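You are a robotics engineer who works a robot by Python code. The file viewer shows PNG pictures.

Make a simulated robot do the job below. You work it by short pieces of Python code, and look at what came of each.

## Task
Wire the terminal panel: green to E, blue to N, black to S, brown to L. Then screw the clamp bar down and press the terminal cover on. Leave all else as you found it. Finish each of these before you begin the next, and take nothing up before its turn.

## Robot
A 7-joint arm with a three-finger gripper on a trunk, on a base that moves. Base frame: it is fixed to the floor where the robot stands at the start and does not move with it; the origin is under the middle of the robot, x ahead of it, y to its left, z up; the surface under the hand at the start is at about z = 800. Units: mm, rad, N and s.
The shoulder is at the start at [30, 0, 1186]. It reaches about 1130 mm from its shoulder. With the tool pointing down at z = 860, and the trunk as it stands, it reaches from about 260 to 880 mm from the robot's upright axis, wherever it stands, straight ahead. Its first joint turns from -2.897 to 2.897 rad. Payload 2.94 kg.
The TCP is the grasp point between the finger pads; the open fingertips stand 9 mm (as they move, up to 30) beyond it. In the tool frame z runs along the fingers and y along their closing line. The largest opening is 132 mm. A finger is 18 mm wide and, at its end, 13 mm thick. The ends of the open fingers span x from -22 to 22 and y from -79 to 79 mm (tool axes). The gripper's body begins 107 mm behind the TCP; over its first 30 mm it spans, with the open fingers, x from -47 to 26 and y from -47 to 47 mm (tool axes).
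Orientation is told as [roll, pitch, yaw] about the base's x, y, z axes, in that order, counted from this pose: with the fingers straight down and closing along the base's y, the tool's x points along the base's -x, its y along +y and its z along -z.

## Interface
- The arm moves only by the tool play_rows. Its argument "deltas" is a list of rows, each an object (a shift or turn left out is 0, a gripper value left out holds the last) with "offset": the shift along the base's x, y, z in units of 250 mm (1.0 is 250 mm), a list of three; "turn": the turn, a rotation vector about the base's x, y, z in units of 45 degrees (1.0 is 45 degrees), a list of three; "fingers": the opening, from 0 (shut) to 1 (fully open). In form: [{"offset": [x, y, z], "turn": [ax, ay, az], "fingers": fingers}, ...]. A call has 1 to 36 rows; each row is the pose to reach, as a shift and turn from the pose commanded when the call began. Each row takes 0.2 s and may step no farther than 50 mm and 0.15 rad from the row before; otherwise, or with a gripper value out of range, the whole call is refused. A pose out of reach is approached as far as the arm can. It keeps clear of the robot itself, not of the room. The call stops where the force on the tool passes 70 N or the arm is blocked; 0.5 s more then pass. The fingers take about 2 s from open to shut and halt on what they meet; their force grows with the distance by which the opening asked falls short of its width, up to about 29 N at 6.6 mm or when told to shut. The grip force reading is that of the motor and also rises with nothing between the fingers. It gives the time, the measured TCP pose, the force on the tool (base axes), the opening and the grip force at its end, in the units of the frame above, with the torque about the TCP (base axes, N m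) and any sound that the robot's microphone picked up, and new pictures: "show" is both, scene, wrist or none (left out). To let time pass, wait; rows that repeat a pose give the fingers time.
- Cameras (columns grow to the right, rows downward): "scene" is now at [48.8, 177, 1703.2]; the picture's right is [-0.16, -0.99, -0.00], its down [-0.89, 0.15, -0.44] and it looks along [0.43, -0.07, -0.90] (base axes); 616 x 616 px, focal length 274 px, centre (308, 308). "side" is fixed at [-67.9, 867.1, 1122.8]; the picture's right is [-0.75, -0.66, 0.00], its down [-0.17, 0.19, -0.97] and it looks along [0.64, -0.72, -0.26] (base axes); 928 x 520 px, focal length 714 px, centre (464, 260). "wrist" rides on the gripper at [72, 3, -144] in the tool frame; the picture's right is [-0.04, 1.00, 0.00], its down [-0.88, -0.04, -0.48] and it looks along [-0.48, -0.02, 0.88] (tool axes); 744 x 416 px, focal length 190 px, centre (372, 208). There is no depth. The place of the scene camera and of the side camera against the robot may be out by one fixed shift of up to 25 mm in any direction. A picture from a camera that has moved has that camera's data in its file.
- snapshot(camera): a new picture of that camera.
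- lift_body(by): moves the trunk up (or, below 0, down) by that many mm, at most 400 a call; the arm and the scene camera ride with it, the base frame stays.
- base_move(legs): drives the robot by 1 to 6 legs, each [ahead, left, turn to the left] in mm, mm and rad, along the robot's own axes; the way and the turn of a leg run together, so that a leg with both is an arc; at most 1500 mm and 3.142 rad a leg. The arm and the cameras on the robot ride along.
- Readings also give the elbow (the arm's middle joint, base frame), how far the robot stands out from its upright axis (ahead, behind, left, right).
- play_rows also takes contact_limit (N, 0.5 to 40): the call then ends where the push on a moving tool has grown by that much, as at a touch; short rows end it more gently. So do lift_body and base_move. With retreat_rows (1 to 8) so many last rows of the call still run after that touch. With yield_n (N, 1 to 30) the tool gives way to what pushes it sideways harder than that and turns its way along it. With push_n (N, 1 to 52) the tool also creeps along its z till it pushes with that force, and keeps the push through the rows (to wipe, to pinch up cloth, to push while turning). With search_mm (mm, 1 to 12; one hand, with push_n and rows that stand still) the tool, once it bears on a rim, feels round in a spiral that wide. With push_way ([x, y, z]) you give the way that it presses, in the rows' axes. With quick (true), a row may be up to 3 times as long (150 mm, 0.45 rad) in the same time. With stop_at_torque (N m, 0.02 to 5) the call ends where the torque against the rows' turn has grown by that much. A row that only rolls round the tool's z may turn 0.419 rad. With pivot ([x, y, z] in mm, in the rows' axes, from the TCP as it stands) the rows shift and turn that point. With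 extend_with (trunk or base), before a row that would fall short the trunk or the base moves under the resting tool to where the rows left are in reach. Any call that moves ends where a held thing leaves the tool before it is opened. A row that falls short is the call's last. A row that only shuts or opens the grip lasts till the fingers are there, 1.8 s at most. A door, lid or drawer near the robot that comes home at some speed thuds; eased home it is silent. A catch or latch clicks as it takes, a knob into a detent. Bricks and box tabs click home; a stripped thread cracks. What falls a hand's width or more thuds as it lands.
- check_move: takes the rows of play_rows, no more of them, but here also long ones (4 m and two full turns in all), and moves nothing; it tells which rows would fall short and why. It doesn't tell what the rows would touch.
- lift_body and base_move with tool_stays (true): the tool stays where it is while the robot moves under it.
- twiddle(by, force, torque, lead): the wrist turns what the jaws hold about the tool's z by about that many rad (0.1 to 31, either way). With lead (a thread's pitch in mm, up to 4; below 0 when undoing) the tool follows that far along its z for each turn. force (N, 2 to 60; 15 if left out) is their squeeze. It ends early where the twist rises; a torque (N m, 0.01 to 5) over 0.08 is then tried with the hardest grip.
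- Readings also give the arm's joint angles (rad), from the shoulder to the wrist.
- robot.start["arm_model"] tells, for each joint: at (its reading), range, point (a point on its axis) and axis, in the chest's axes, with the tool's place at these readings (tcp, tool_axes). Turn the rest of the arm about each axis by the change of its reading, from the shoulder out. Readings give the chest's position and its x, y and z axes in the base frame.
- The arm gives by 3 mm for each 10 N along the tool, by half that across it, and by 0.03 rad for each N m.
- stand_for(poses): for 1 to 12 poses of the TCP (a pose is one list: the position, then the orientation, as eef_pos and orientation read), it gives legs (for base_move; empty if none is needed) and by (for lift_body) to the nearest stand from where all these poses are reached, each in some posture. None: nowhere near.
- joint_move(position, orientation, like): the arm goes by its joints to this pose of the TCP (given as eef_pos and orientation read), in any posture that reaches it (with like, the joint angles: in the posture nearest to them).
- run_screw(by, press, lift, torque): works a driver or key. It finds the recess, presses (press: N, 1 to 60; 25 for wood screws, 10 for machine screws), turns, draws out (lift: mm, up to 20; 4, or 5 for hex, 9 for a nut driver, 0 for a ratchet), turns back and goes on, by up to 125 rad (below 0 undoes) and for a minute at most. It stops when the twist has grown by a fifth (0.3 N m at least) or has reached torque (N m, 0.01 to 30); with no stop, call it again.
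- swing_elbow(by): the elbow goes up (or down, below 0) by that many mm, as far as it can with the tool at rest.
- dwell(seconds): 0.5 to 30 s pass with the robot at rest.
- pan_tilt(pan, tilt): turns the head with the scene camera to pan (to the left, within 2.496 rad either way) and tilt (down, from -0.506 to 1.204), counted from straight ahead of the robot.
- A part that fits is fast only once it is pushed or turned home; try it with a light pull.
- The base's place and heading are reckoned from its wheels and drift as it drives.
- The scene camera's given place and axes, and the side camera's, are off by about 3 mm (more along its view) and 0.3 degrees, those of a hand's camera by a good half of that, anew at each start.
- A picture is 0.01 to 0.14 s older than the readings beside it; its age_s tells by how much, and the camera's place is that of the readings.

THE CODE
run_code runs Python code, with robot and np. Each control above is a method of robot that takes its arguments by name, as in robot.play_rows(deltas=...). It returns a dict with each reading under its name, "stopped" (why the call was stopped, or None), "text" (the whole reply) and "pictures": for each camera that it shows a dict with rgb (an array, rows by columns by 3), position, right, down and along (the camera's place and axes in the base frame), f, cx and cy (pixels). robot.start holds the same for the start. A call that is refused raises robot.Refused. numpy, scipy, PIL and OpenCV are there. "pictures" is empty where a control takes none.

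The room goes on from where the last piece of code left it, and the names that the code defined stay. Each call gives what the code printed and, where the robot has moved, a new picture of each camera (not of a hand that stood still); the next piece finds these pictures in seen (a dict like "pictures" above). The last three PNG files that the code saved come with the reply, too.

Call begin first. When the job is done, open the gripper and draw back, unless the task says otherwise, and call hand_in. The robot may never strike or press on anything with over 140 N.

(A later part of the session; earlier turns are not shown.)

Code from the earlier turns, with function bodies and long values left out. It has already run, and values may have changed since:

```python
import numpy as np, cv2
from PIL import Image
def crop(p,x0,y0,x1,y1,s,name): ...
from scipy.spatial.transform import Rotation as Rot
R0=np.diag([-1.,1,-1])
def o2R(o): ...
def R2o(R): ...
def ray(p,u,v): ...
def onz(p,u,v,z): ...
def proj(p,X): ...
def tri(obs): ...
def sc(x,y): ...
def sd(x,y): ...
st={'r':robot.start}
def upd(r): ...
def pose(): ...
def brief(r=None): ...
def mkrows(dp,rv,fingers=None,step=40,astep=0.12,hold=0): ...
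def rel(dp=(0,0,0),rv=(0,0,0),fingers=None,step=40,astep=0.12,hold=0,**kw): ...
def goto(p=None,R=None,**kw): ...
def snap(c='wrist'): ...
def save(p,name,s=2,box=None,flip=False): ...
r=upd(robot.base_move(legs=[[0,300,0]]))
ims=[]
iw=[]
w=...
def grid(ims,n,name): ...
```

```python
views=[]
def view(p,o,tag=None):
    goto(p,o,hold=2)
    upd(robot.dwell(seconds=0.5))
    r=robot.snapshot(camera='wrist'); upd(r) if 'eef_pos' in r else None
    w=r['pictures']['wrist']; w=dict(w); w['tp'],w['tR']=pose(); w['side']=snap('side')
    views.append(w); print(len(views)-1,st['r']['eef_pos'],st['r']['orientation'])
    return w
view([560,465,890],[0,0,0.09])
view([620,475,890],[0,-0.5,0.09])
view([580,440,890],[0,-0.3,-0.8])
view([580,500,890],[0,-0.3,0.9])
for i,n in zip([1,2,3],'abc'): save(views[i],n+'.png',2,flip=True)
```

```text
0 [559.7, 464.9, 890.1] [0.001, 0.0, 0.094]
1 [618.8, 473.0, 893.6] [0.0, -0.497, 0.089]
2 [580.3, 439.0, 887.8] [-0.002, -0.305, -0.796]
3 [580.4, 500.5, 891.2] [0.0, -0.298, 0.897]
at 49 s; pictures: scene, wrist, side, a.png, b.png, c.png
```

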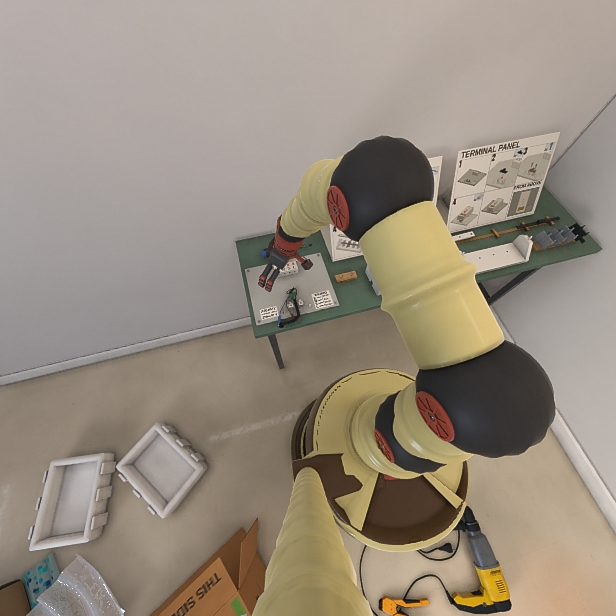

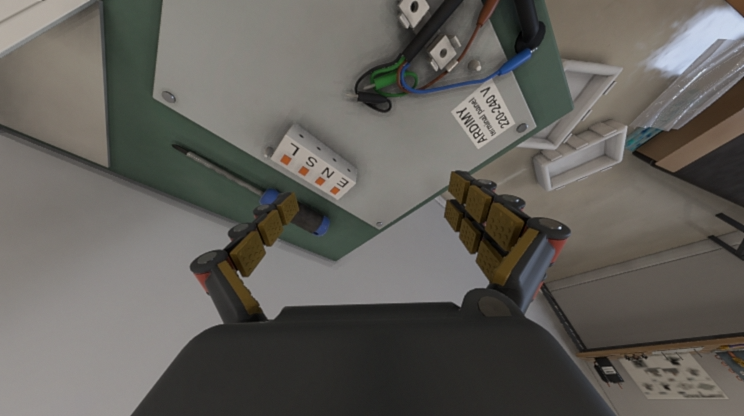

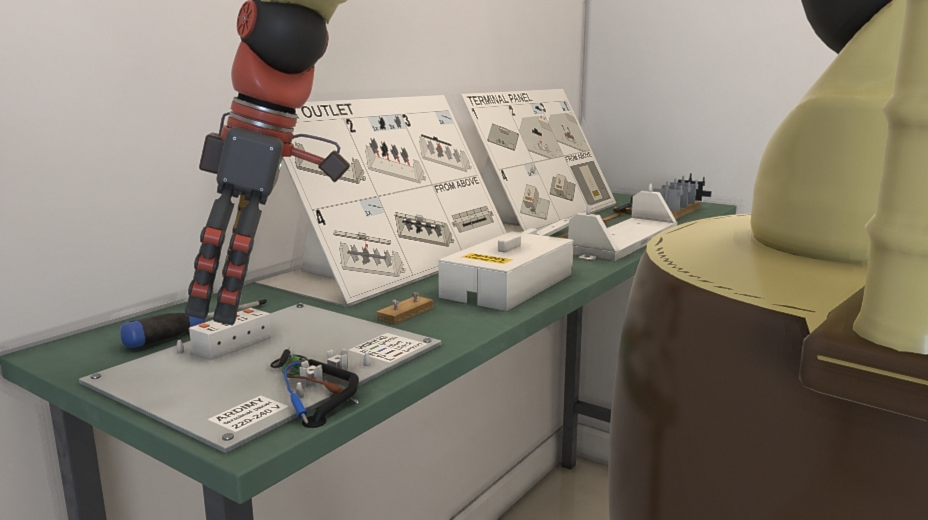

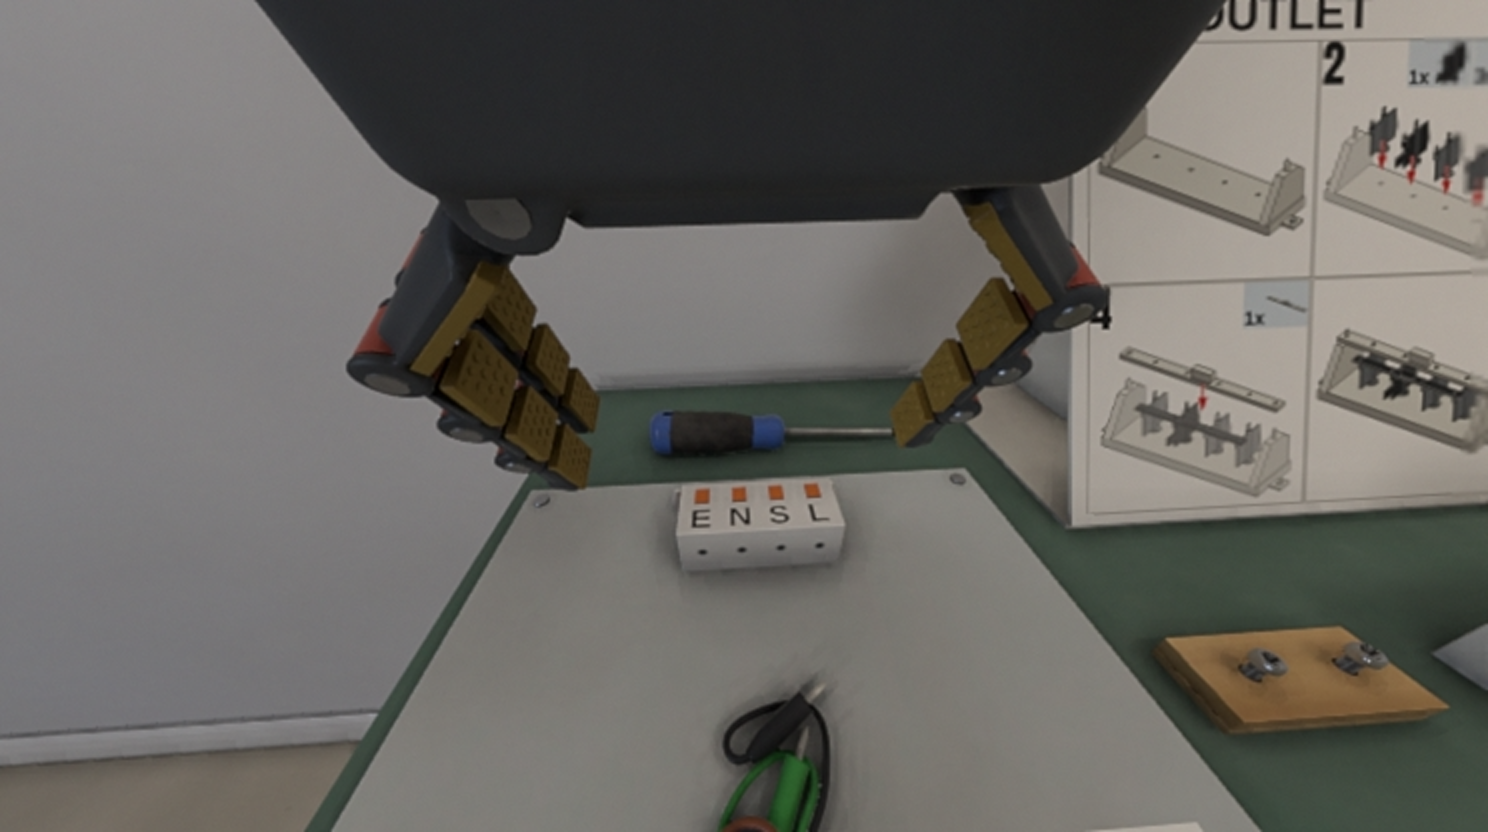

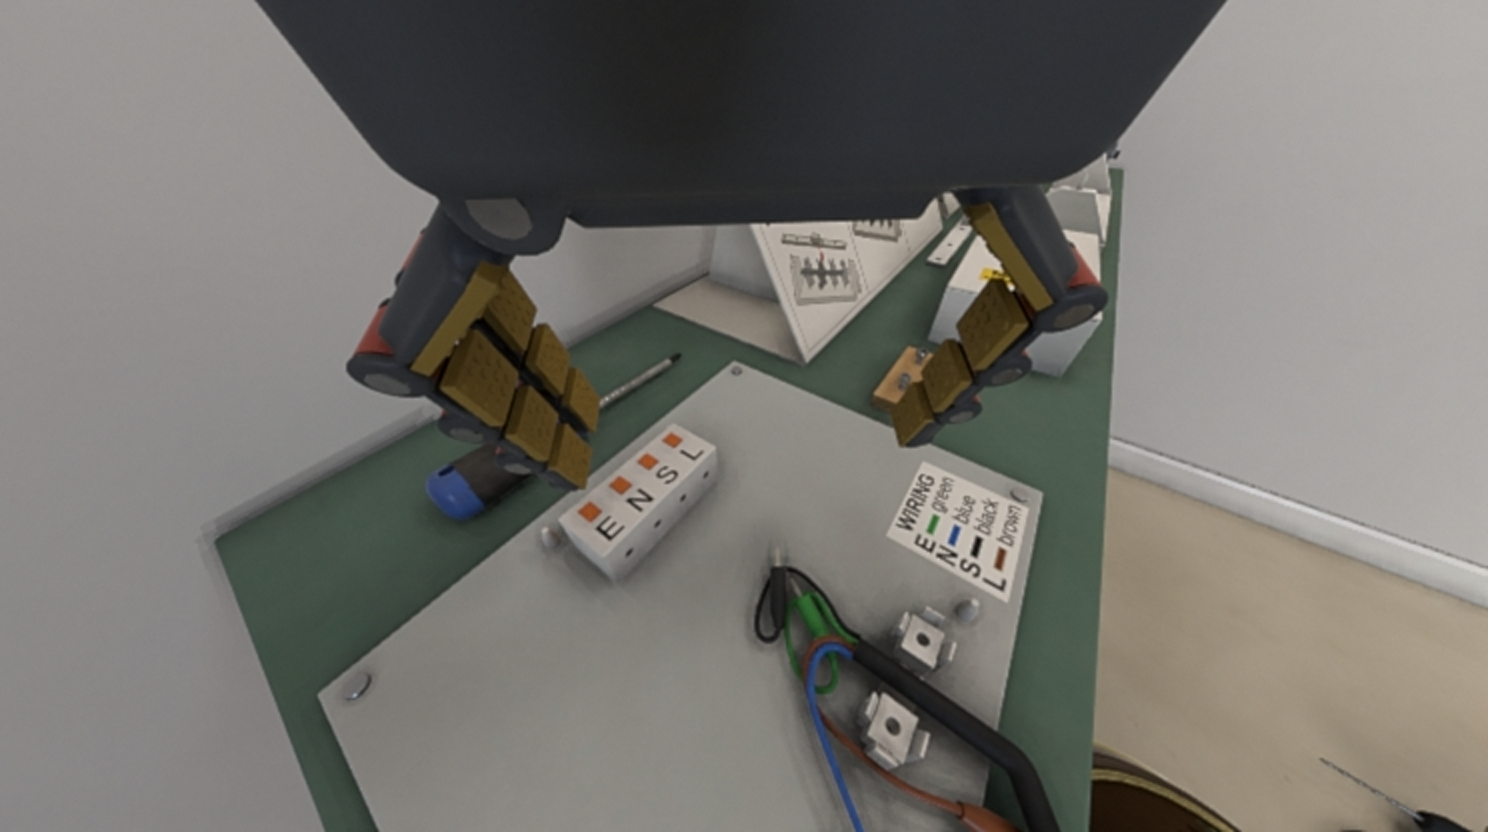

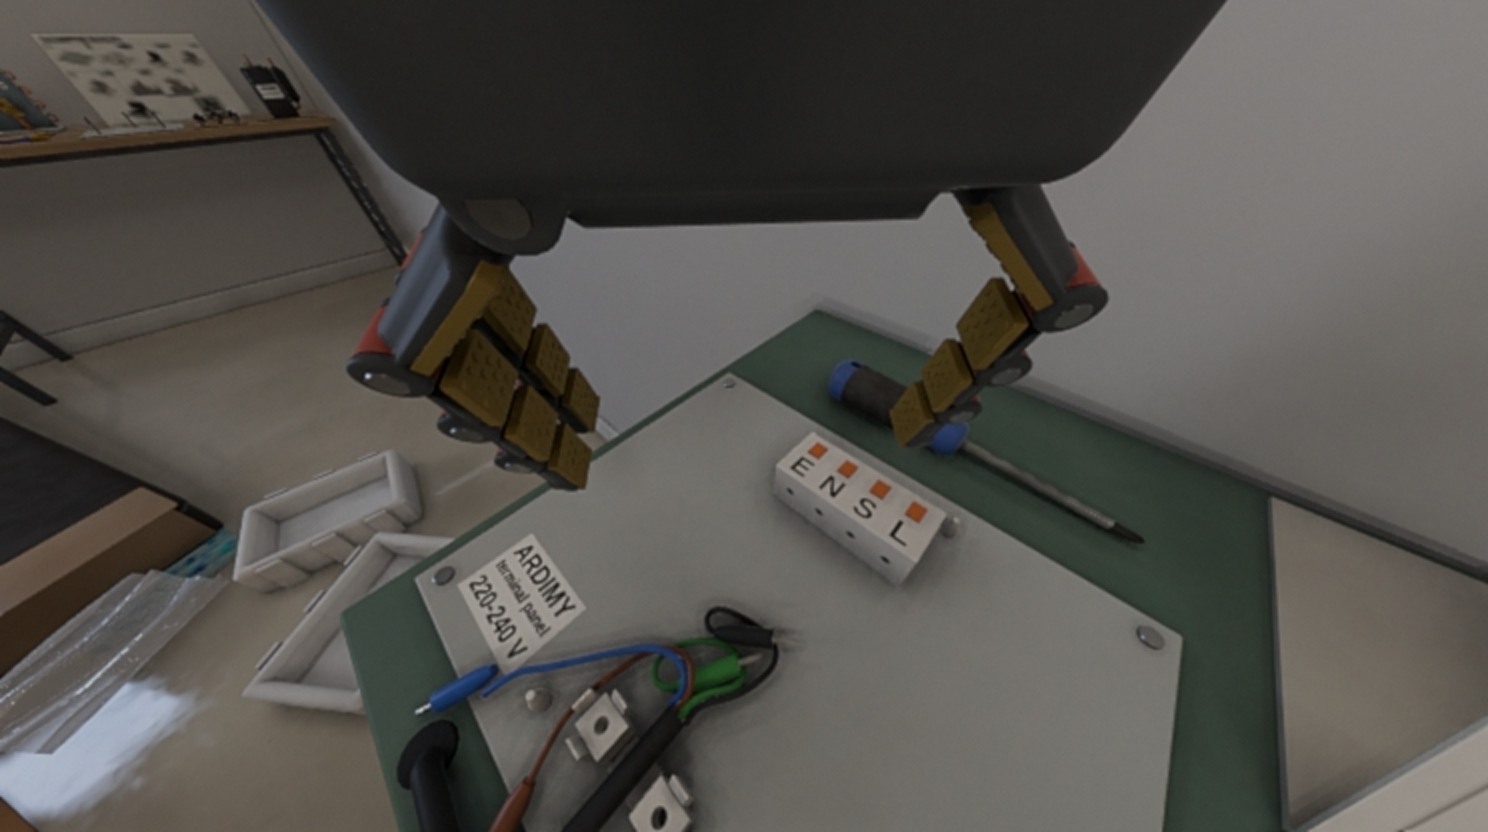

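```python
view([540,470,880],[0,0.25,0.09])
view([560,470,880],[0,0.0,1.66])
view([560,470,880],[0,0.0,-1.2])
view([560,470,930],[0,0.0,0.09])
def fl(x,y,s=2): return (744-(x+.5)/s, 416-(y+.5)/s)   # continuous coords
init={'hE':[(1,702,552),(2,629,552),(3,790,491)],'hN':[(1,742,550),(2,657,524),(3,819,512)],'hS':[(1,781,548),(2,683,498),(3,850,534)],'hL':[(1,820,545),(2,706,475),(3,885,559)],
'bE':[(1,702,496),(2,589,511),(3,817,450)],'bN':[(1,739,494),(2,620,485),(3,847,468)],'bS':[(1,776,492),(2,648,461),(3,880,489)],'bL':[(1,812,490),(2,673,439),(3,917,511)],
'pL':[(2,892,726),(3,601,725)],'pR':[(2,923,639),(3,658,816)],
'cFL':[(2,318,694),(3,729,372)],'cFR':[(1,965,468),(2,736,361),(3,1182,636)]}
F0={}
for k,l in init.items():
    X,e=tri([(views[i],*fl(x,y)) for i,x,y in l]);F0[k]=X;print(k,X,e)
for i,n in zip([4,5,6],'abc'): save(views[i],n+'.png',2,flip=True)
```

```text
4 [539.2, 471.0, 878.4] [0.0, 0.251, 0.091]
5 [559.8, 470.7, 881.8] [0.004, 0.004, 1.656]
6 [559.8, 467.7, 880.0] [-0.003, 0.001, -1.199]
7 [559.1, 473.9, 929.9] [-0.004, 0.003, 0.084]
hE [609.51 495.51 821.69] [[-0.1, 0.3], [0.4, 0.3], [0.4, -0.5]]
hN [612.05 475.58 820.68] [[0.3, 0.2], [0.3, 0.5], [0.3, -0.7]]
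hS [613.22 455.71 821.99] [[0.4, 0.4], [0.3, 0.5], [0.4, -1.0]]
hL [615.09 435.83 822.43] [[0.5, 0.1], [0.4, 0.7], [0.4, -1.1]]
bE [633.49 498.04 837.18] [[0.2, 0.3], [0.0, 0.1], [0.0, -0.4]]
bN [635.42 478.19 837.35] [[0.4, 0.3], [0.2, 0.4], [0.2, -0.8]]
bS [637.15 458.08 837.6 ] [[0.3, 0.2], [0.2, 0.4], [0.2, -0.7]]
bL [639.03 438.2  838.16] [[0.0, 0.4], [0.4, 0.3], [0.5, -0.9]]
pL [479.03 470.4  819.84] [[1.1, 0.9], [1.0, -0.9]]
pR [482.84 435.04 821.58] [[1.1, 0.7], [1.2, -1.4]]
cFL [668.29 622.72 803.41] [[0.4, 0.4], [0.1, -0.2]]
cFR [691.97 326.99 809.92] [[0.3, 0.1], [0.4, 0.8], [0.9, -1.6]]
at 70 s; pictures: scene, wrist, side, a.png, b.png, c.png
```

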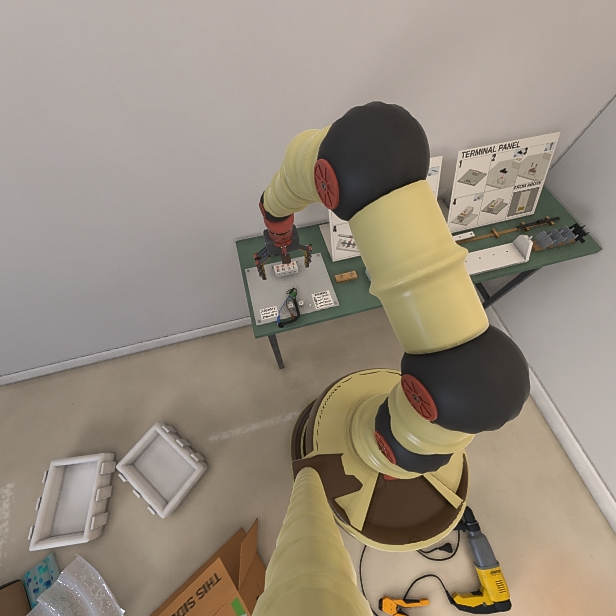

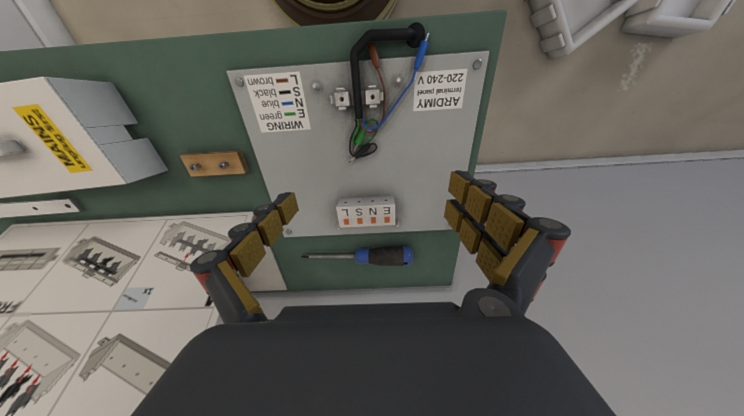

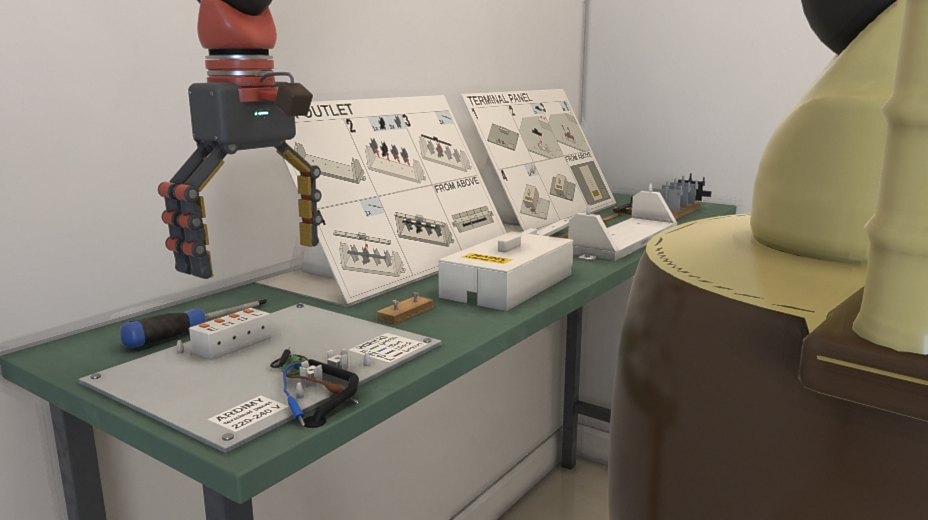

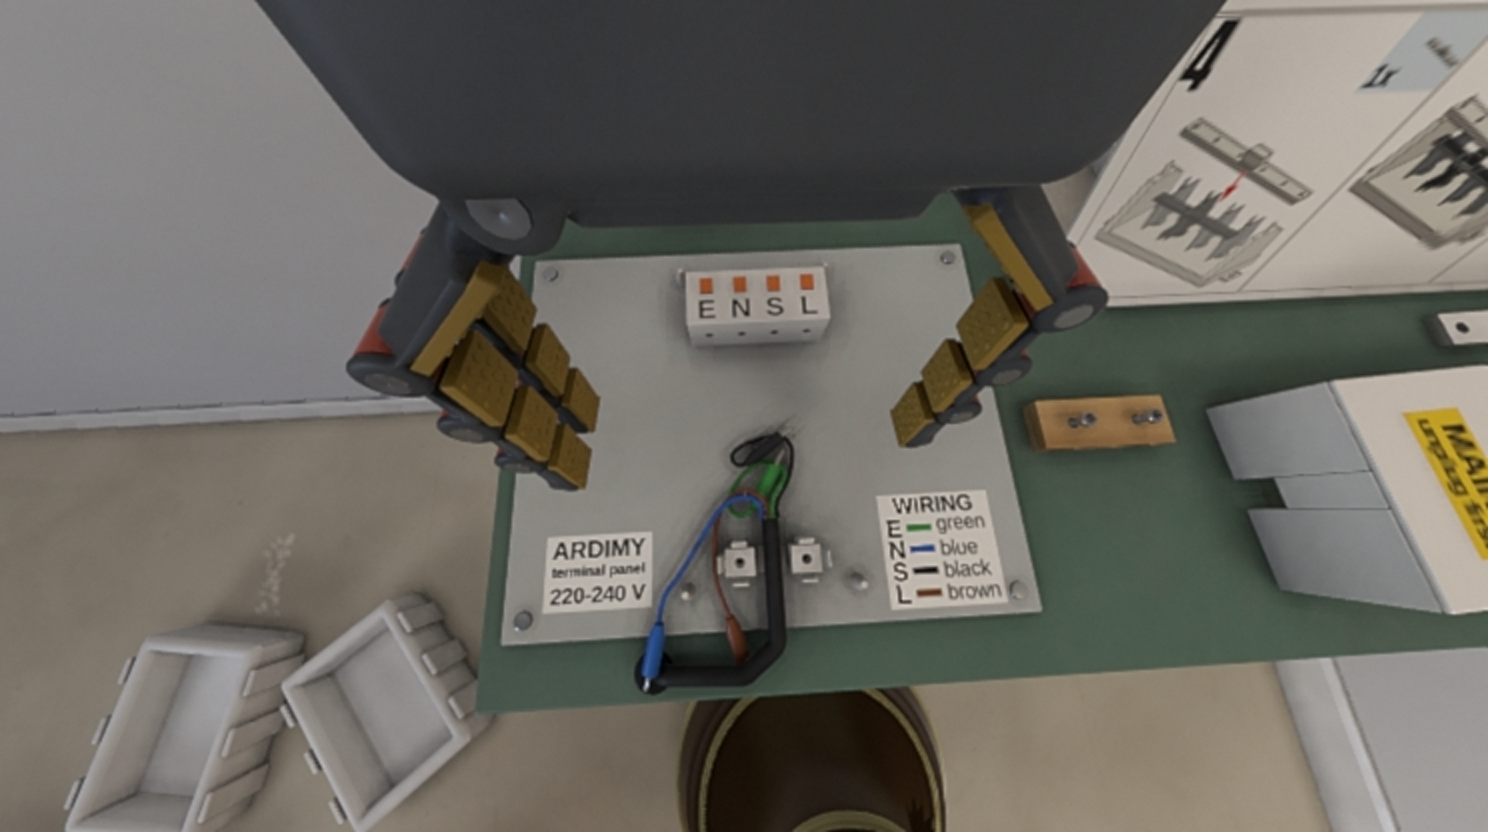

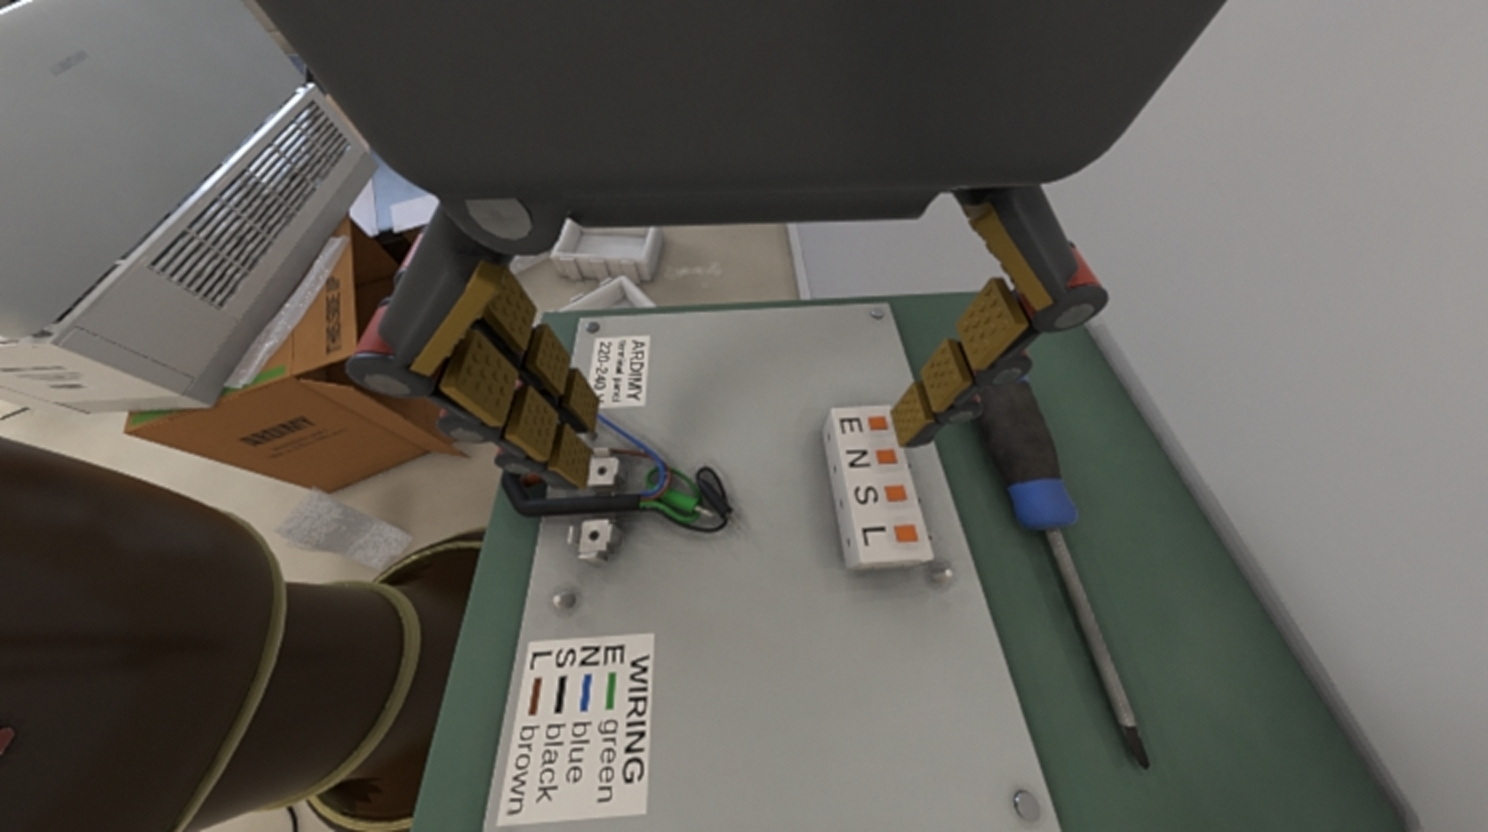

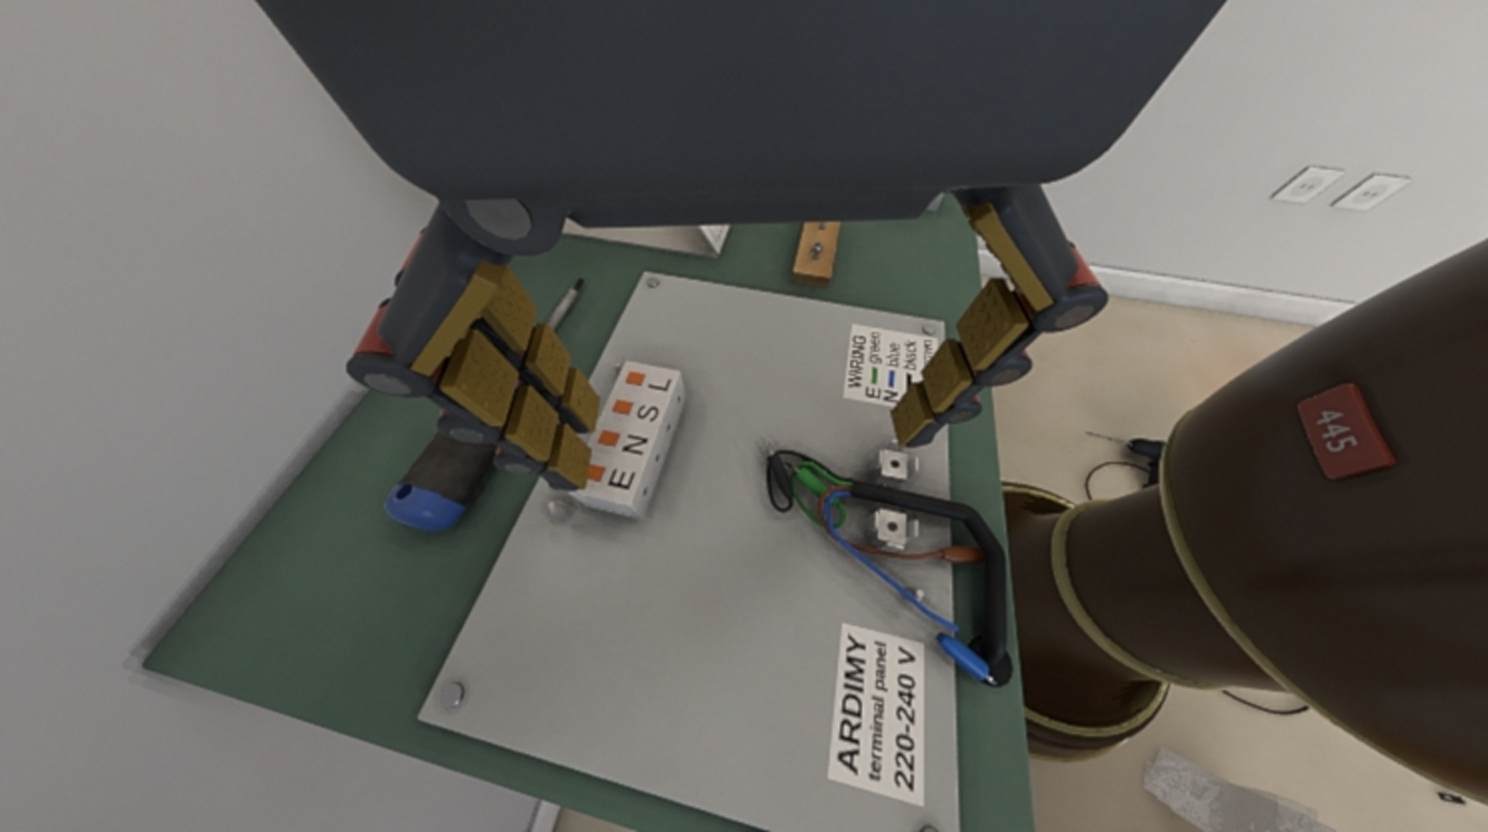

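```python
from scipy.optimize import least_squares
def blob(p,uv,kind,rad):
    im=p['rgb'].astype(float);u,v=uv
    H,W=im.shape[:2]
    for it in range(4):
        x0,y0=int(u-rad-1),int(v-rad-1);x1,y1=int(u+rad+2),int(v+rad+2)
        if x0<0 or y0<0 or x1>W or y1>H: return None
        c=im[y0:y1,x0:x1];yy,xx=np.mgrid[y0:y1,x0:x1]+.5
        m=(xx-u)**2+(yy-v)**2<=rad**2
        g=(c[...,0]-c[...,2]) if kind=='o' else -c.mean(2)
        lo=np.percentile(g[m],35);hi=g[m].max()
        if hi-lo<(45 if kind=='o' else 22): return None
        w=np.clip((g-lo)/(hi-lo)-.25,0,.5)*m
        u,v=(w*xx).sum()/w.sum(),(w*yy).sum()/w.sum()
    return np.array([u,v])
obs=[];tiles=[]
for i,w in enumerate(views):
    for k in ['hE','hN','hS','hL','bE','bN','bS','bL','pL','pR']:
        uv=proj(w,F0[k]);d=np.linalg.norm(F0[k]-w['position'])
        rad={'h':4.5,'b':9,'p':5.5}[k[0]]*190/d
        if k[0]=='h' and i in(5,6): continue
        if (i,k) in [(6,'bE')]: continue
        b=blob(w,uv,'o' if k[0]=='b' else 'd',max(rad,3.2))
        if b is not None and np.linalg.norm(b-uv)<3.5: obs.append((i,k,b))
man={'cFL':[(2,318,694),(3,729,372),(4,536,260),(5,889,303),(6,419,717)],'cFR':[(1,965,468),(2,736,361),(3,1182,636),(4,960,244),(6,646,272)],'cNL':[(3,415,578),(4,502,644),(5,580,317)],'cNR':[(2,1043,492),(4,1042,610),(6,945,321)]}
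for k,l in man.items():
    F0[k]=tri([(views[i],*fl(x,y)) for i,x,y in l])[0]
    for i,x,y in l: obs.append((i,k,np.array(fl(x,y))))
keys=list(F0)
def camM(p): return np.array([p['right'],p['down'],p['along']],float).T
def corr(p,x):
    M=camM(p);q=dict(p);M2=M@Rot.from_rotvec(x[3:6]).as_matrix()
    q['position']=np.array(p['position'])+M@x[:3];q['right'],q['down'],q['along']=M2.T;q['f']=p['f']*(1+x[6]);return q
def res(x):
    cs=[corr(w,x[:7]) for w in views];X=dict(zip(keys,x[7:].reshape(-1,3)))
    r=[(proj(cs[i],X[k])-b)/(0.5 if k[0]=='c' else 0.25) for i,k,b in obs]
    return np.concatenate(r+[x[:3]/3,x[3:6]/0.005,x[6:7]/0.002])
x0=np.concatenate([np.zeros(7)]+[F0[k] for k in keys])
sol=least_squares(res,x0,loss='soft_l1');xw=sol.x[:7];F=dict(zip(keys,sol.x[7:].reshape(-1,3)))
print(xw[:3],xw[3:]*1000,len(obs),np.sqrt(np.mean(sol.fun**2)))
for k in keys: print(k,F[k])
cs=[corr(w,xw) for w in views]
for i in range(len(views)): print(i,[(k,np.round(proj(cs[i],F[k])-b,1).tolist()) for j,k,b in obs if j==i])
for w in views[:3]: print(w['tR'].T@(w['position']-w['tp']), w['tR'].T@camM(w))
```

```text
[ 1.93 -0.89 -3.13] [-8.44 -5.05  1.09  5.86] 85 1.2040393794594006
hE [609.52 496.46 822.49]
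hN [611.67 476.44 822.25]
hS [613.6  456.38 822.47]
hL [615.51 436.38 822.61]
bE [633.82 498.94 837.97]
bN [635.84 478.82 838.2 ]
bS [637.85 458.8  838.13]
bL [639.93 438.77 838.03]
pL [478.16 471.21 819.77]
pR [481.82 435.13 820.07]
cFL [665.55 620.55 808.45]
cFR [694.25 325.43 809.64]
cNL [430.87 595.32 809.25]
cNR [459.9  304.81 812.62]
0 [('hE', [0.3, -0.2]), ('hN', [0.3, -0.2]), ('hS', [0.4, -0.3]), ('hL', [0.4, -0.3]), ('bE', [0.3, -0.2]), ('bN', [0.3, -0.3]), ('bS', [0.2, -0.3]), ('bL', [0.4, -0.2]), ('pL', [0.4, 0.3]), ('pR', [0.4, 0.5])]
1 [('hE', [-0.2, 0.4]), ('hN', [-0.1, 0.4]), ('hS', [-0.1, 0.5]), ('hL', [0.1, 0.5]), ('bE', [-0.1, 0.4]), ('bN', [-0.1, 0.5]), ('bS', [0.0, 0.5]), ('bL', [0.1, 0.4]), ('cFR', [0.4, 0.4])]
2 [('hE', [-0.1, -0.3]), ('hN', [-0.1, -0.3]), ('hS', [0.0, -0.1]), ('hL', [-0.0, -0.2]), ('bE', [-0.1, -0.2]), ('bN', [-0.0, -0.1]), ('bS', [-0.1, -0.2]), ('bL', [-0.1, -0.2]), ('pL', [-0.1, 0.3]), ('pR', [0.0, 0.1]), ('cFL', [-0.6, 0.7]), ('cFR', [0.7, 0.3]), ('cNR', [-0.0, 1.1])]
3 [('hE', [0.1, -0.2]), ('hN', [0.1, -0.2]), ('hS', [0.1, -0.2]), ('hL', [0.1, -0.2]), ('bE', [0.2, -0.1]), ('bN', [0.1, -0.1]), ('bS', [0.0, -0.1]), ('bL', [-0.1, -0.0]), ('pL', [0.2, -0.3]), ('pR', [0.5, -0.5]), ('cFL', [0.5, -0.3]), ('cFR', [0.0, -0.3]), ('cNL', [0.3, 0.1])]
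4 [('hE', [0.0, 0.4]), ('hN', [-0.0, 0.3]), ('hS', [-0.0, 0.1]), ('hL', [-0.1, 0.2]), ('bE', [-0.0, 0.2]), ('bN', [-0.2, 0.3]), ('bS', [-0.2, 0.4]), ('bL', [-0.2, 0.3]), ('pL', [0.1, -0.1]), ('pR', [-0.0, 0.1]), ('cFL', [0.2, 0.0]), ('cFR', [-0.2, -0.4]), ('cNL', [0.1, 0.5]), ('cNR', [0.0, -0.3])]
5 [('bE', [0.0, -0.1]), ('bN', [-0.1, 0.1]), ('bS', [-0.1, 0.1]), ('bL', [-0.1, 0.1]), ('pL', [-0.0, -0.0]), ('pR', [0.1, 0.1]), ('cFL', [1.3, -0.2]), ('cNL', [0.1, -0.5])]
6 [('bN', [-0.3, -0.8]), ('bS', [-0.3, -0.8]), ('bL', [-0.3, -0.8]), ('pL', [0.3, -1.3]), ('pR', [0.3, -1.3]), ('cFL', [0.8, -0.5]), ('cFR', [-0.1, -0.0]), ('cNR', [0.2, -0.9])]
7 [('hE', [-0.2, 0.2]), ('hN', [-0.2, 0.2]), ('hS', [-0.4, 0.0]), ('hL', [-0.3, 0.1]), ('bE', [-0.3, 0.1]), ('bN', [-0.3, 0.1]), ('bS', [-0.4, 0.2]), ('bL', [-0.4, 0.1]), ('pL', [-0.2, 0.2]), ('pR', [-0.5, 0.1])]
[  72.57    2.77 -144.2 ] [[-0.04 -0.88 -0.48]
 [ 1.   -0.04 -0.02]
 [-0.   -0.48  0.88]]
[  72.24    3.85 -143.84] [[-0.04 -0.88 -0.47]
 [ 1.   -0.04 -0.02]
 [ 0.   -0.47  0.88]]
[  72.38    3.47 -145.14] [[-0.05 -0.88 -0.48]
 [ 1.   -0.04 -0.02]
 [-0.   -0.48  0.88]]
at 70 s; pictures: none, as the robot has not moved
```

```python
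def proj(p,X):
    d=np.array(X,float)-np.array(p['position']); w=d@np.array(p['along'])
    a=(d@np.array(p['right']))/w;b=(d@np.array(p['down']))/w
    k=1+p.get('k1',0)*(a*a+b*b)
    return np.stack([p['cx']+p['f']*a*k,p['cy']+p['f']*b*k],-1)
def ray(p,u,v):
    a0=(u-p['cx'])/p['f'];b0=(v-p['cy'])/p['f'];a,b=a0,b0
    for _ in range(8):
        k=1+p.get('k1',0)*(a*a+b*b);a,b=a0/k,b0/k
    d=np.array(p['along'])+np.array(p['right'])*a+np.array(p['down'])*b
    return np.array(p['position'],float),d/np.linalg.norm(d)
def corr(p,x):
    M=camM(p);q=dict(p);M2=M@Rot.from_rotvec(x[3:6]).as_matrix()
    q['position']=np.array(p['position'])+M@x[:3];q['right'],q['down'],q['along']=M2.T
    if len(x)>6: q['f']=p['f']*(1+x[6]);q['k1']=x[7]
    return q
nv=len(views)
def res(x):
    pv=x[8:8+6*nv].reshape(-1,6)
    cs=[corr(corr(w,x[:8]),pv[i]) for i,w in enumerate(views)];X=dict(zip(keys,x[8+6*nv:].reshape(-1,3)))
    r=[(proj(cs[i],X[k])-b)/(0.4 if k[0]=='c' else 0.12) for i,k,b in obs]
    zc=np.array([X[k][2] for k in keys if k[0]=='c'])
    return np.concatenate(r+[x[:3]/2,x[3:6]/0.004,x[6:7]/0.01,x[7:8]/0.02,(pv[:,:3]/0.5).ravel(),(pv[:,3:]/0.0015).ravel(),(zc-zc.mean())/1.0])
x0=np.concatenate([np.zeros(8+6*nv)]+[F[k] for k in keys])
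sol=least_squares(res,x0,loss='soft_l1',x_scale='jac');xw=sol.x[:8];F=dict(zip(keys,sol.x[8+6*nv:].reshape(-1,3)))
print(xw[:3],xw[3:]*1000,len(obs),np.sqrt(np.mean(sol.fun**2)))
pv=sol.x[8:8+6*nv].reshape(-1,6);print(pv*[1,1,1,1000,1000,1000])
for k in keys: print(k,F[k])
cov=np.linalg.inv(sol.jac.T@sol.jac);print(np.sqrt(np.diag(cov))[:8]*[1,1,1,1e3,1e3,1e3,1e3,1e3])
for i in range(3):
    r=robot.snapshot(camera='wrist');print(r.get('eef_pos'),r.get('orientation'),r['pictures']['wrist']['position'],r['pictures']['wrist']['along']*100)
```

```text
[ 0.36  0.35 -1.39] [-2.33  1.84  0.98  5.17  1.93] 85 0.526402954249106
[[ 0.24  0.04  0.6   0.    0.56 -0.26]
 [ 0.06  0.03  0.27 -0.12  0.43 -0.07]
 [ 0.09 -0.29  0.12 -0.16 -0.14 -1.39]
 [ 0.37 -0.09 -0.77  0.32 -0.19  0.99]
 [-0.12  0.44 -0.92 -0.55 -0.1  -0.14]
 [ 0.12  0.08 -0.24 -0.39  0.28 -0.03]
 [-0.35 -0.57  0.22  1.56  0.38  0.82]
 [-0.48  0.3   0.06 -0.54 -1.19  0.11]]
hE [608.6  496.09 823.95]
hN [610.81 476.35 823.61]
hS [612.95 456.56 823.5 ]
hL [614.9  436.8  823.58]
bE [632.78 498.61 838.93]
bN [634.88 478.81 838.98]
bS [636.88 459.05 838.89]
bL [639.   439.26 838.8 ]
pL [478.92 470.77 821.44]
pR [482.63 435.15 821.41]
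cFL [665.13 620.48 807.87]
cFR [694.04 327.   808.95]
cNL [430.41 595.63 808.7 ]
cNR [460.41 302.57 808.52]
[0.53 0.95 1.3  1.94 2.24 2.64 5.3  3.91]
None None [ 486.4  470.9 1073.3] [ 47.43   1.76 -88.02]
None None [ 486.4  470.9 1073.4] [ 47.43   1.76 -88.02]
None None [ 486.4  470.9 1073.4] [ 47.42   1.76 -88.02]
at 73 s; pictures: none, as the robot has not moved
```

```python
PSI=0.103
O=np.array([*np.mean([F[k] for k in ['hE','hN','hS','hL']],0)[:2],808.5])
RP=Rot.from_euler('z',PSI).as_matrix()
def W(u,v=None,h=None):
    a=np.array(u if v is None else [u,v,h],float); return O+a@RP.T
def Pn(X): return (np.array(X,float)-O)@RP
for k in keys: print(k,Pn(F[k]))
def RT(roll=0,pitch=0,yaw=0): return RP@Rot.from_euler('xyz',[roll,pitch,yaw]).as_matrix()@R0
def wsnap():
    w=corr(snap('wrist'),xw); w['tp'],w['tR']=pose(); return w
def zoom(p,X,half,s,name=None,flip=None):
    u,v=proj(p,X); u,v=int(round(u)),int(round(v))
    hx,hy=(half,half) if np.isscalar(half) else half
    im=np.pad(p['rgb'],((300,300),(300,300),(0,0)))[v-hy+300:v+hy+300,u-hx+300:u+hx+300]
    im=cv2.resize(im,None,fx=s,fy=s,interpolation=cv2.INTER_CUBIC)
    if flip is None: flip=p['rgb'].shape[1]==744
    if flip: im=im[::-1,::-1]
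    im=np.ascontiguousarray(im)
    if name: Image.fromarray(im).save(name)
    def back(x,y):
        if flip: return (p,u+hx-(x+.5)/s,v+hy-(y+.5)/s)
        return (p,u-hx+(x+.5)/s,v-hy+(y+.5)/s)
    return im,back
def bright(im,g=0.7): return (255*(im/255.)**g).astype(np.uint8)
goto(W(-95,90,70),RT(0,-0.7,np.pi/2),hold=2); goto(W(-90,80,50),RT(0,-0.7,np.pi/2),hold=2);brief()
wa=wsnap();im,ba=zoom(wa,W(-100,5,8),(110,70),7);Image.fromarray(bright(im)).save('a.png')
goto(W(-95,20,90),RT(0,-0.2,0.6),hold=2)
goto(W(-20,0,55),RT(0,-0.45,0),hold=2);brief()
wb=wsnap();im,bb=zoom(wb,W(-95,5,8),(80,70),8);Image.fromarray(bright(im)).save('b.png')
```

```text
hE [-0.15 29.82 15.45]
hN [ 0.02  9.95 15.11]
hS [ 0.11 -9.96 15.  ]
hL [  0.02 -29.81  15.08]
bE [24.16 29.83 30.43]
bN [24.21  9.92 30.48]
bS [24.17 -9.94 30.39]
bL [ 24.25 -29.84  30.3 ]
pL [-131.75   17.97   12.94]
pR [-131.72  -17.86   12.91]
cFL [ 68.87 147.73  -0.63]
cFR [  67.45 -147.17    0.45]
cNL [-167.16  147.15    0.2 ]
cNR [-167.45 -147.45    0.02]
t 81.4 p [516.5, 535.3, 859.1] o [0.001, -0.704, 1.67] F [0.1, -0.2, -0.7] T [0.0, 0.03, -0.04] w 132.0 gf 0.0 stop None
   | mean force: [0.27, 0.02, -0.36]
   | joints allow a turn about the tool's z of: [5.585, -0.698]
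t 86.8 p [591.9, 463.7, 863.7] o [-0.006, -0.448, 0.107] F [0.8, 0.4, 0.0] T [-0.01, 0.01, 0.03] w 132.0 gf 0.2 stop None
   | mean force: [0.56, -0.12, -0.48]
   | joints allow a turn about the tool's z of: [2.443, -5.76]
at 87 s; pictures: scene, wrist, side, a.png, b.png
```

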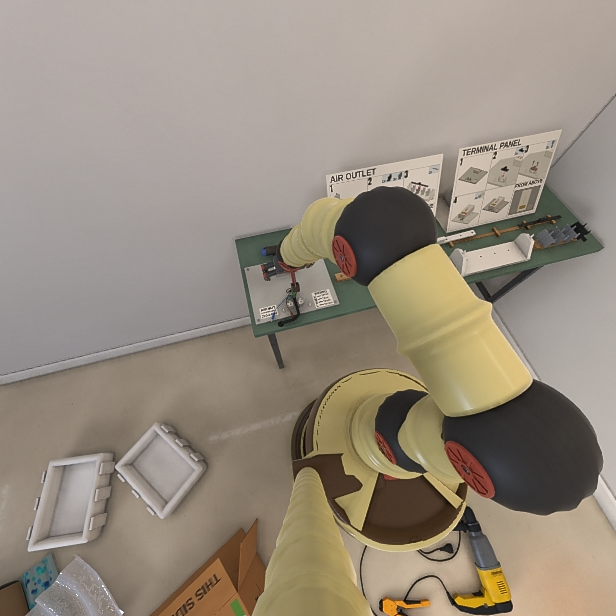

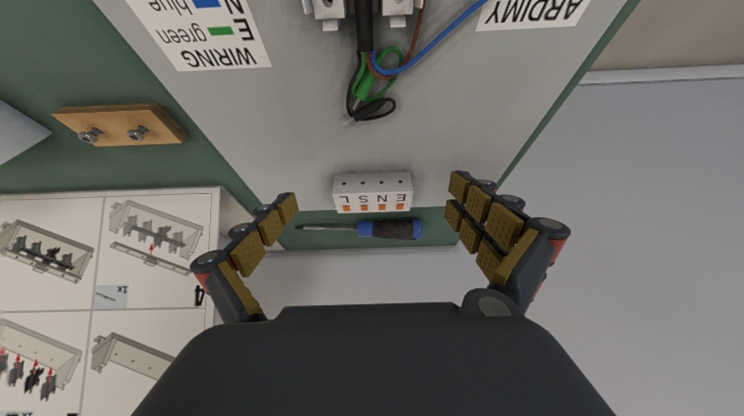

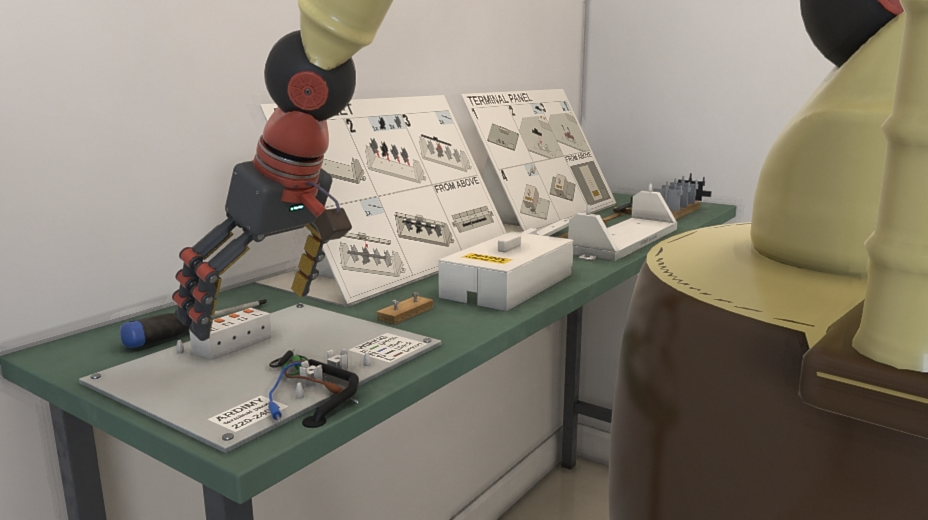

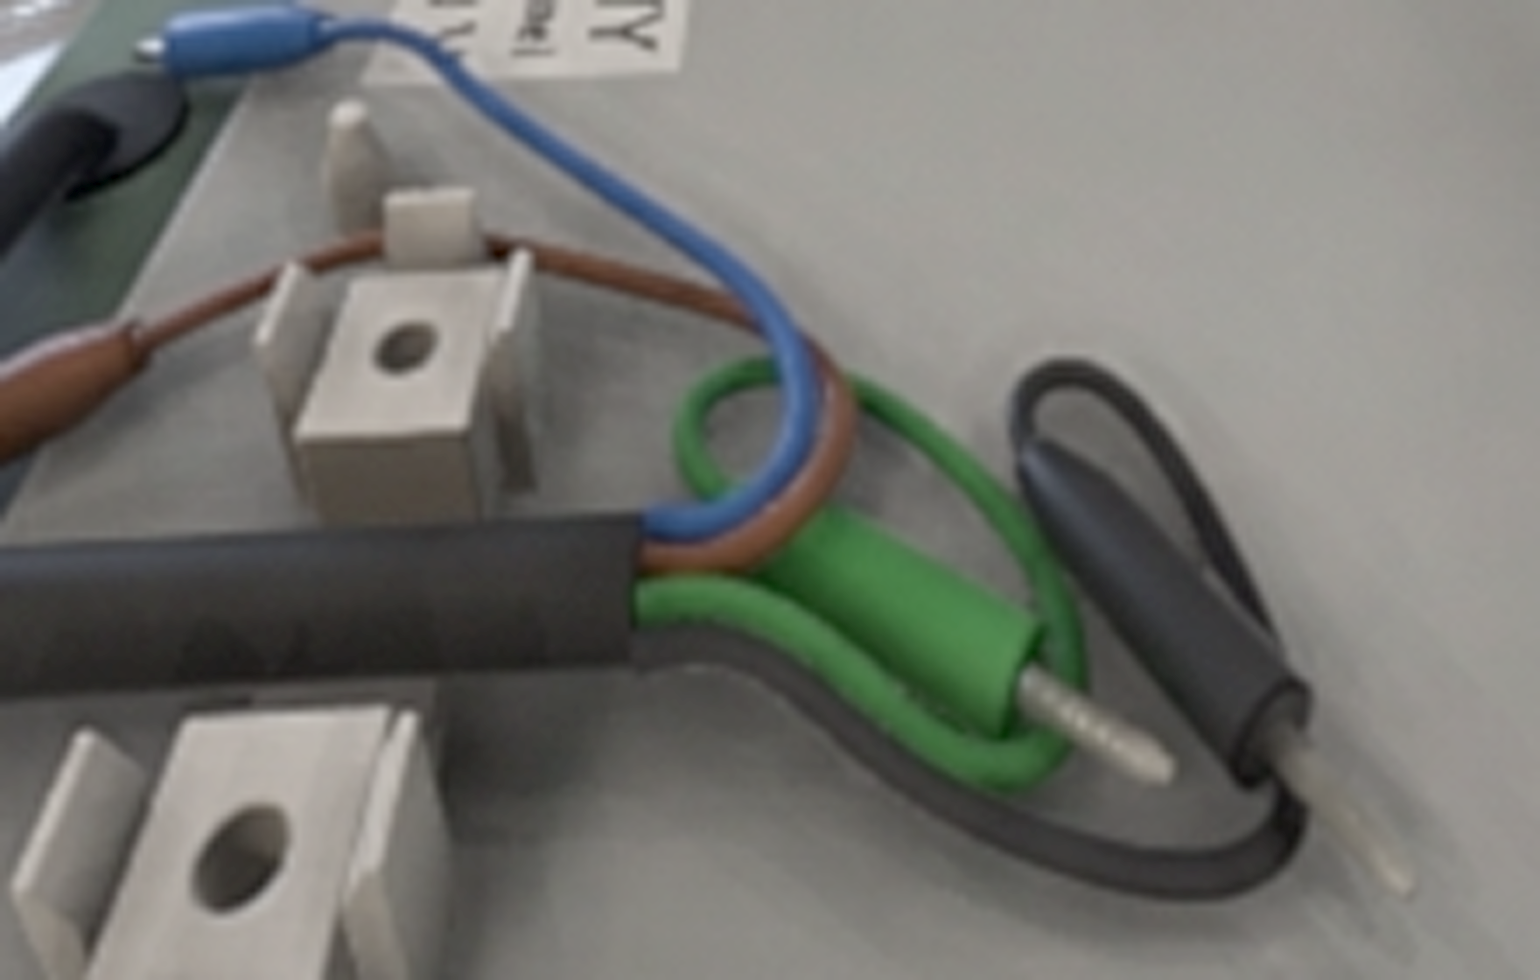

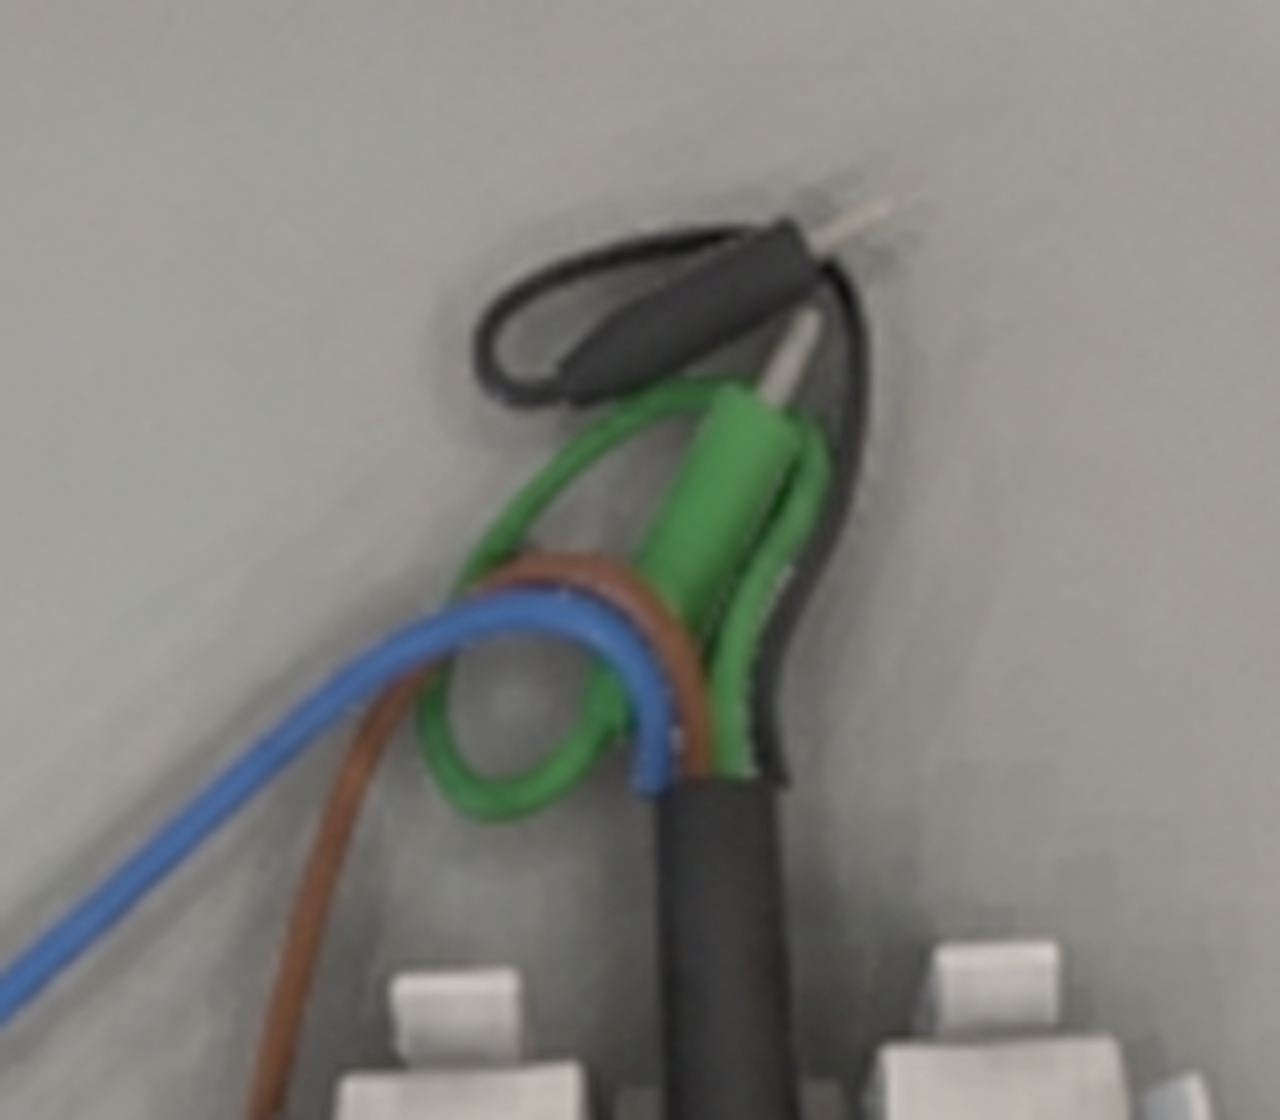

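```python
for n,a,b in [('g tip',(1172,772),(815,312)),('g front',(1028,680),(765,405)),('g rear',(745,515),(605,720)),('k tip',(1410,890),(892,203)),('k front',(1272,738),(805,250)),('k rear',(1030,452),(560,385)),('sheath',(640,590),(715,785))]:
    X,e=tri([ba(*a),bb(*b)]);print(n,Pn(X),e)
goto(W(-60,0,80),RT(0,0,0),hold=2)
ims=[];ims2=[]
for f in [0.2,0.06,0.0]:
    rel(fingers=f,hold=2);brief()
    w=wsnap();s=snap('side')
    ims.append(zoom(w,w['tp'],(60,60),4)[0]);ims2.append(zoom(s,w['tp']+[0,0,40],(60,80),4)[0])
grid(ims,3,'a.png');grid(ims2,3,'b.png')
```

```text
g tip [-72.12 -12.96   2.87] [[0.2, -0.2], [0.1, 0.2]]
g front [-81.21  -7.23   3.95] [[-0.0, 0.0], [-0.0, -0.0]]
g rear [-103.21    8.19    0.52] [[0.7, -0.5], [0.3, 0.7]]
k tip [-60.35 -21.65   4.31] [[2.8, -2.8], [0.9, 2.0]]
k front [-65.55 -12.32   3.92] [[1.4, -1.4], [0.5, 1.1]]
k rear [-77.85  11.91   1.81] [[-0.3, 0.3], [-0.2, -0.4]]
sheath [-109.95   -0.77    6.36] [[-0.3, 0.3], [-0.2, -0.3]]
t 94.2 p [552.8, 461.3, 888.3] o [0.003, 0.006, 0.1] F [-0.2, 0.6, 1.0] T [0.02, -0.01, 0.01] w 26.9 gf 0.0 stop None
   | mean force: [-0.09, 0.13, -0.03]
   | joints allow a turn about the tool's z of: [2.793, -3.142]
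t 95.5 p [552.6, 461.5, 888.6] o [-0.002, -0.002, 0.099] F [0.0, 0.2, -0.3] T [-0.03, 0.01, -0.02] w 7.4 gf 0.1 stop None
   | mean force: [0.01, -0.13, -0.04]
   | joints allow a turn about the tool's z of: [2.793, -3.142]
t 96.8 p [552.4, 461.4, 887.9] o [0.0, -0.002, 0.101] F [0.5, -0.1, -0.1] T [0.02, -0.02, -0.03] w 0.0 gf 24.1 stop None
   | mean force: [-0.06, -0.01, 0.18]
   | joints allow a turn about the tool's z of: [2.793, -3.142]
at 97 s; pictures: scene, wrist, side, a.png, b.png
```

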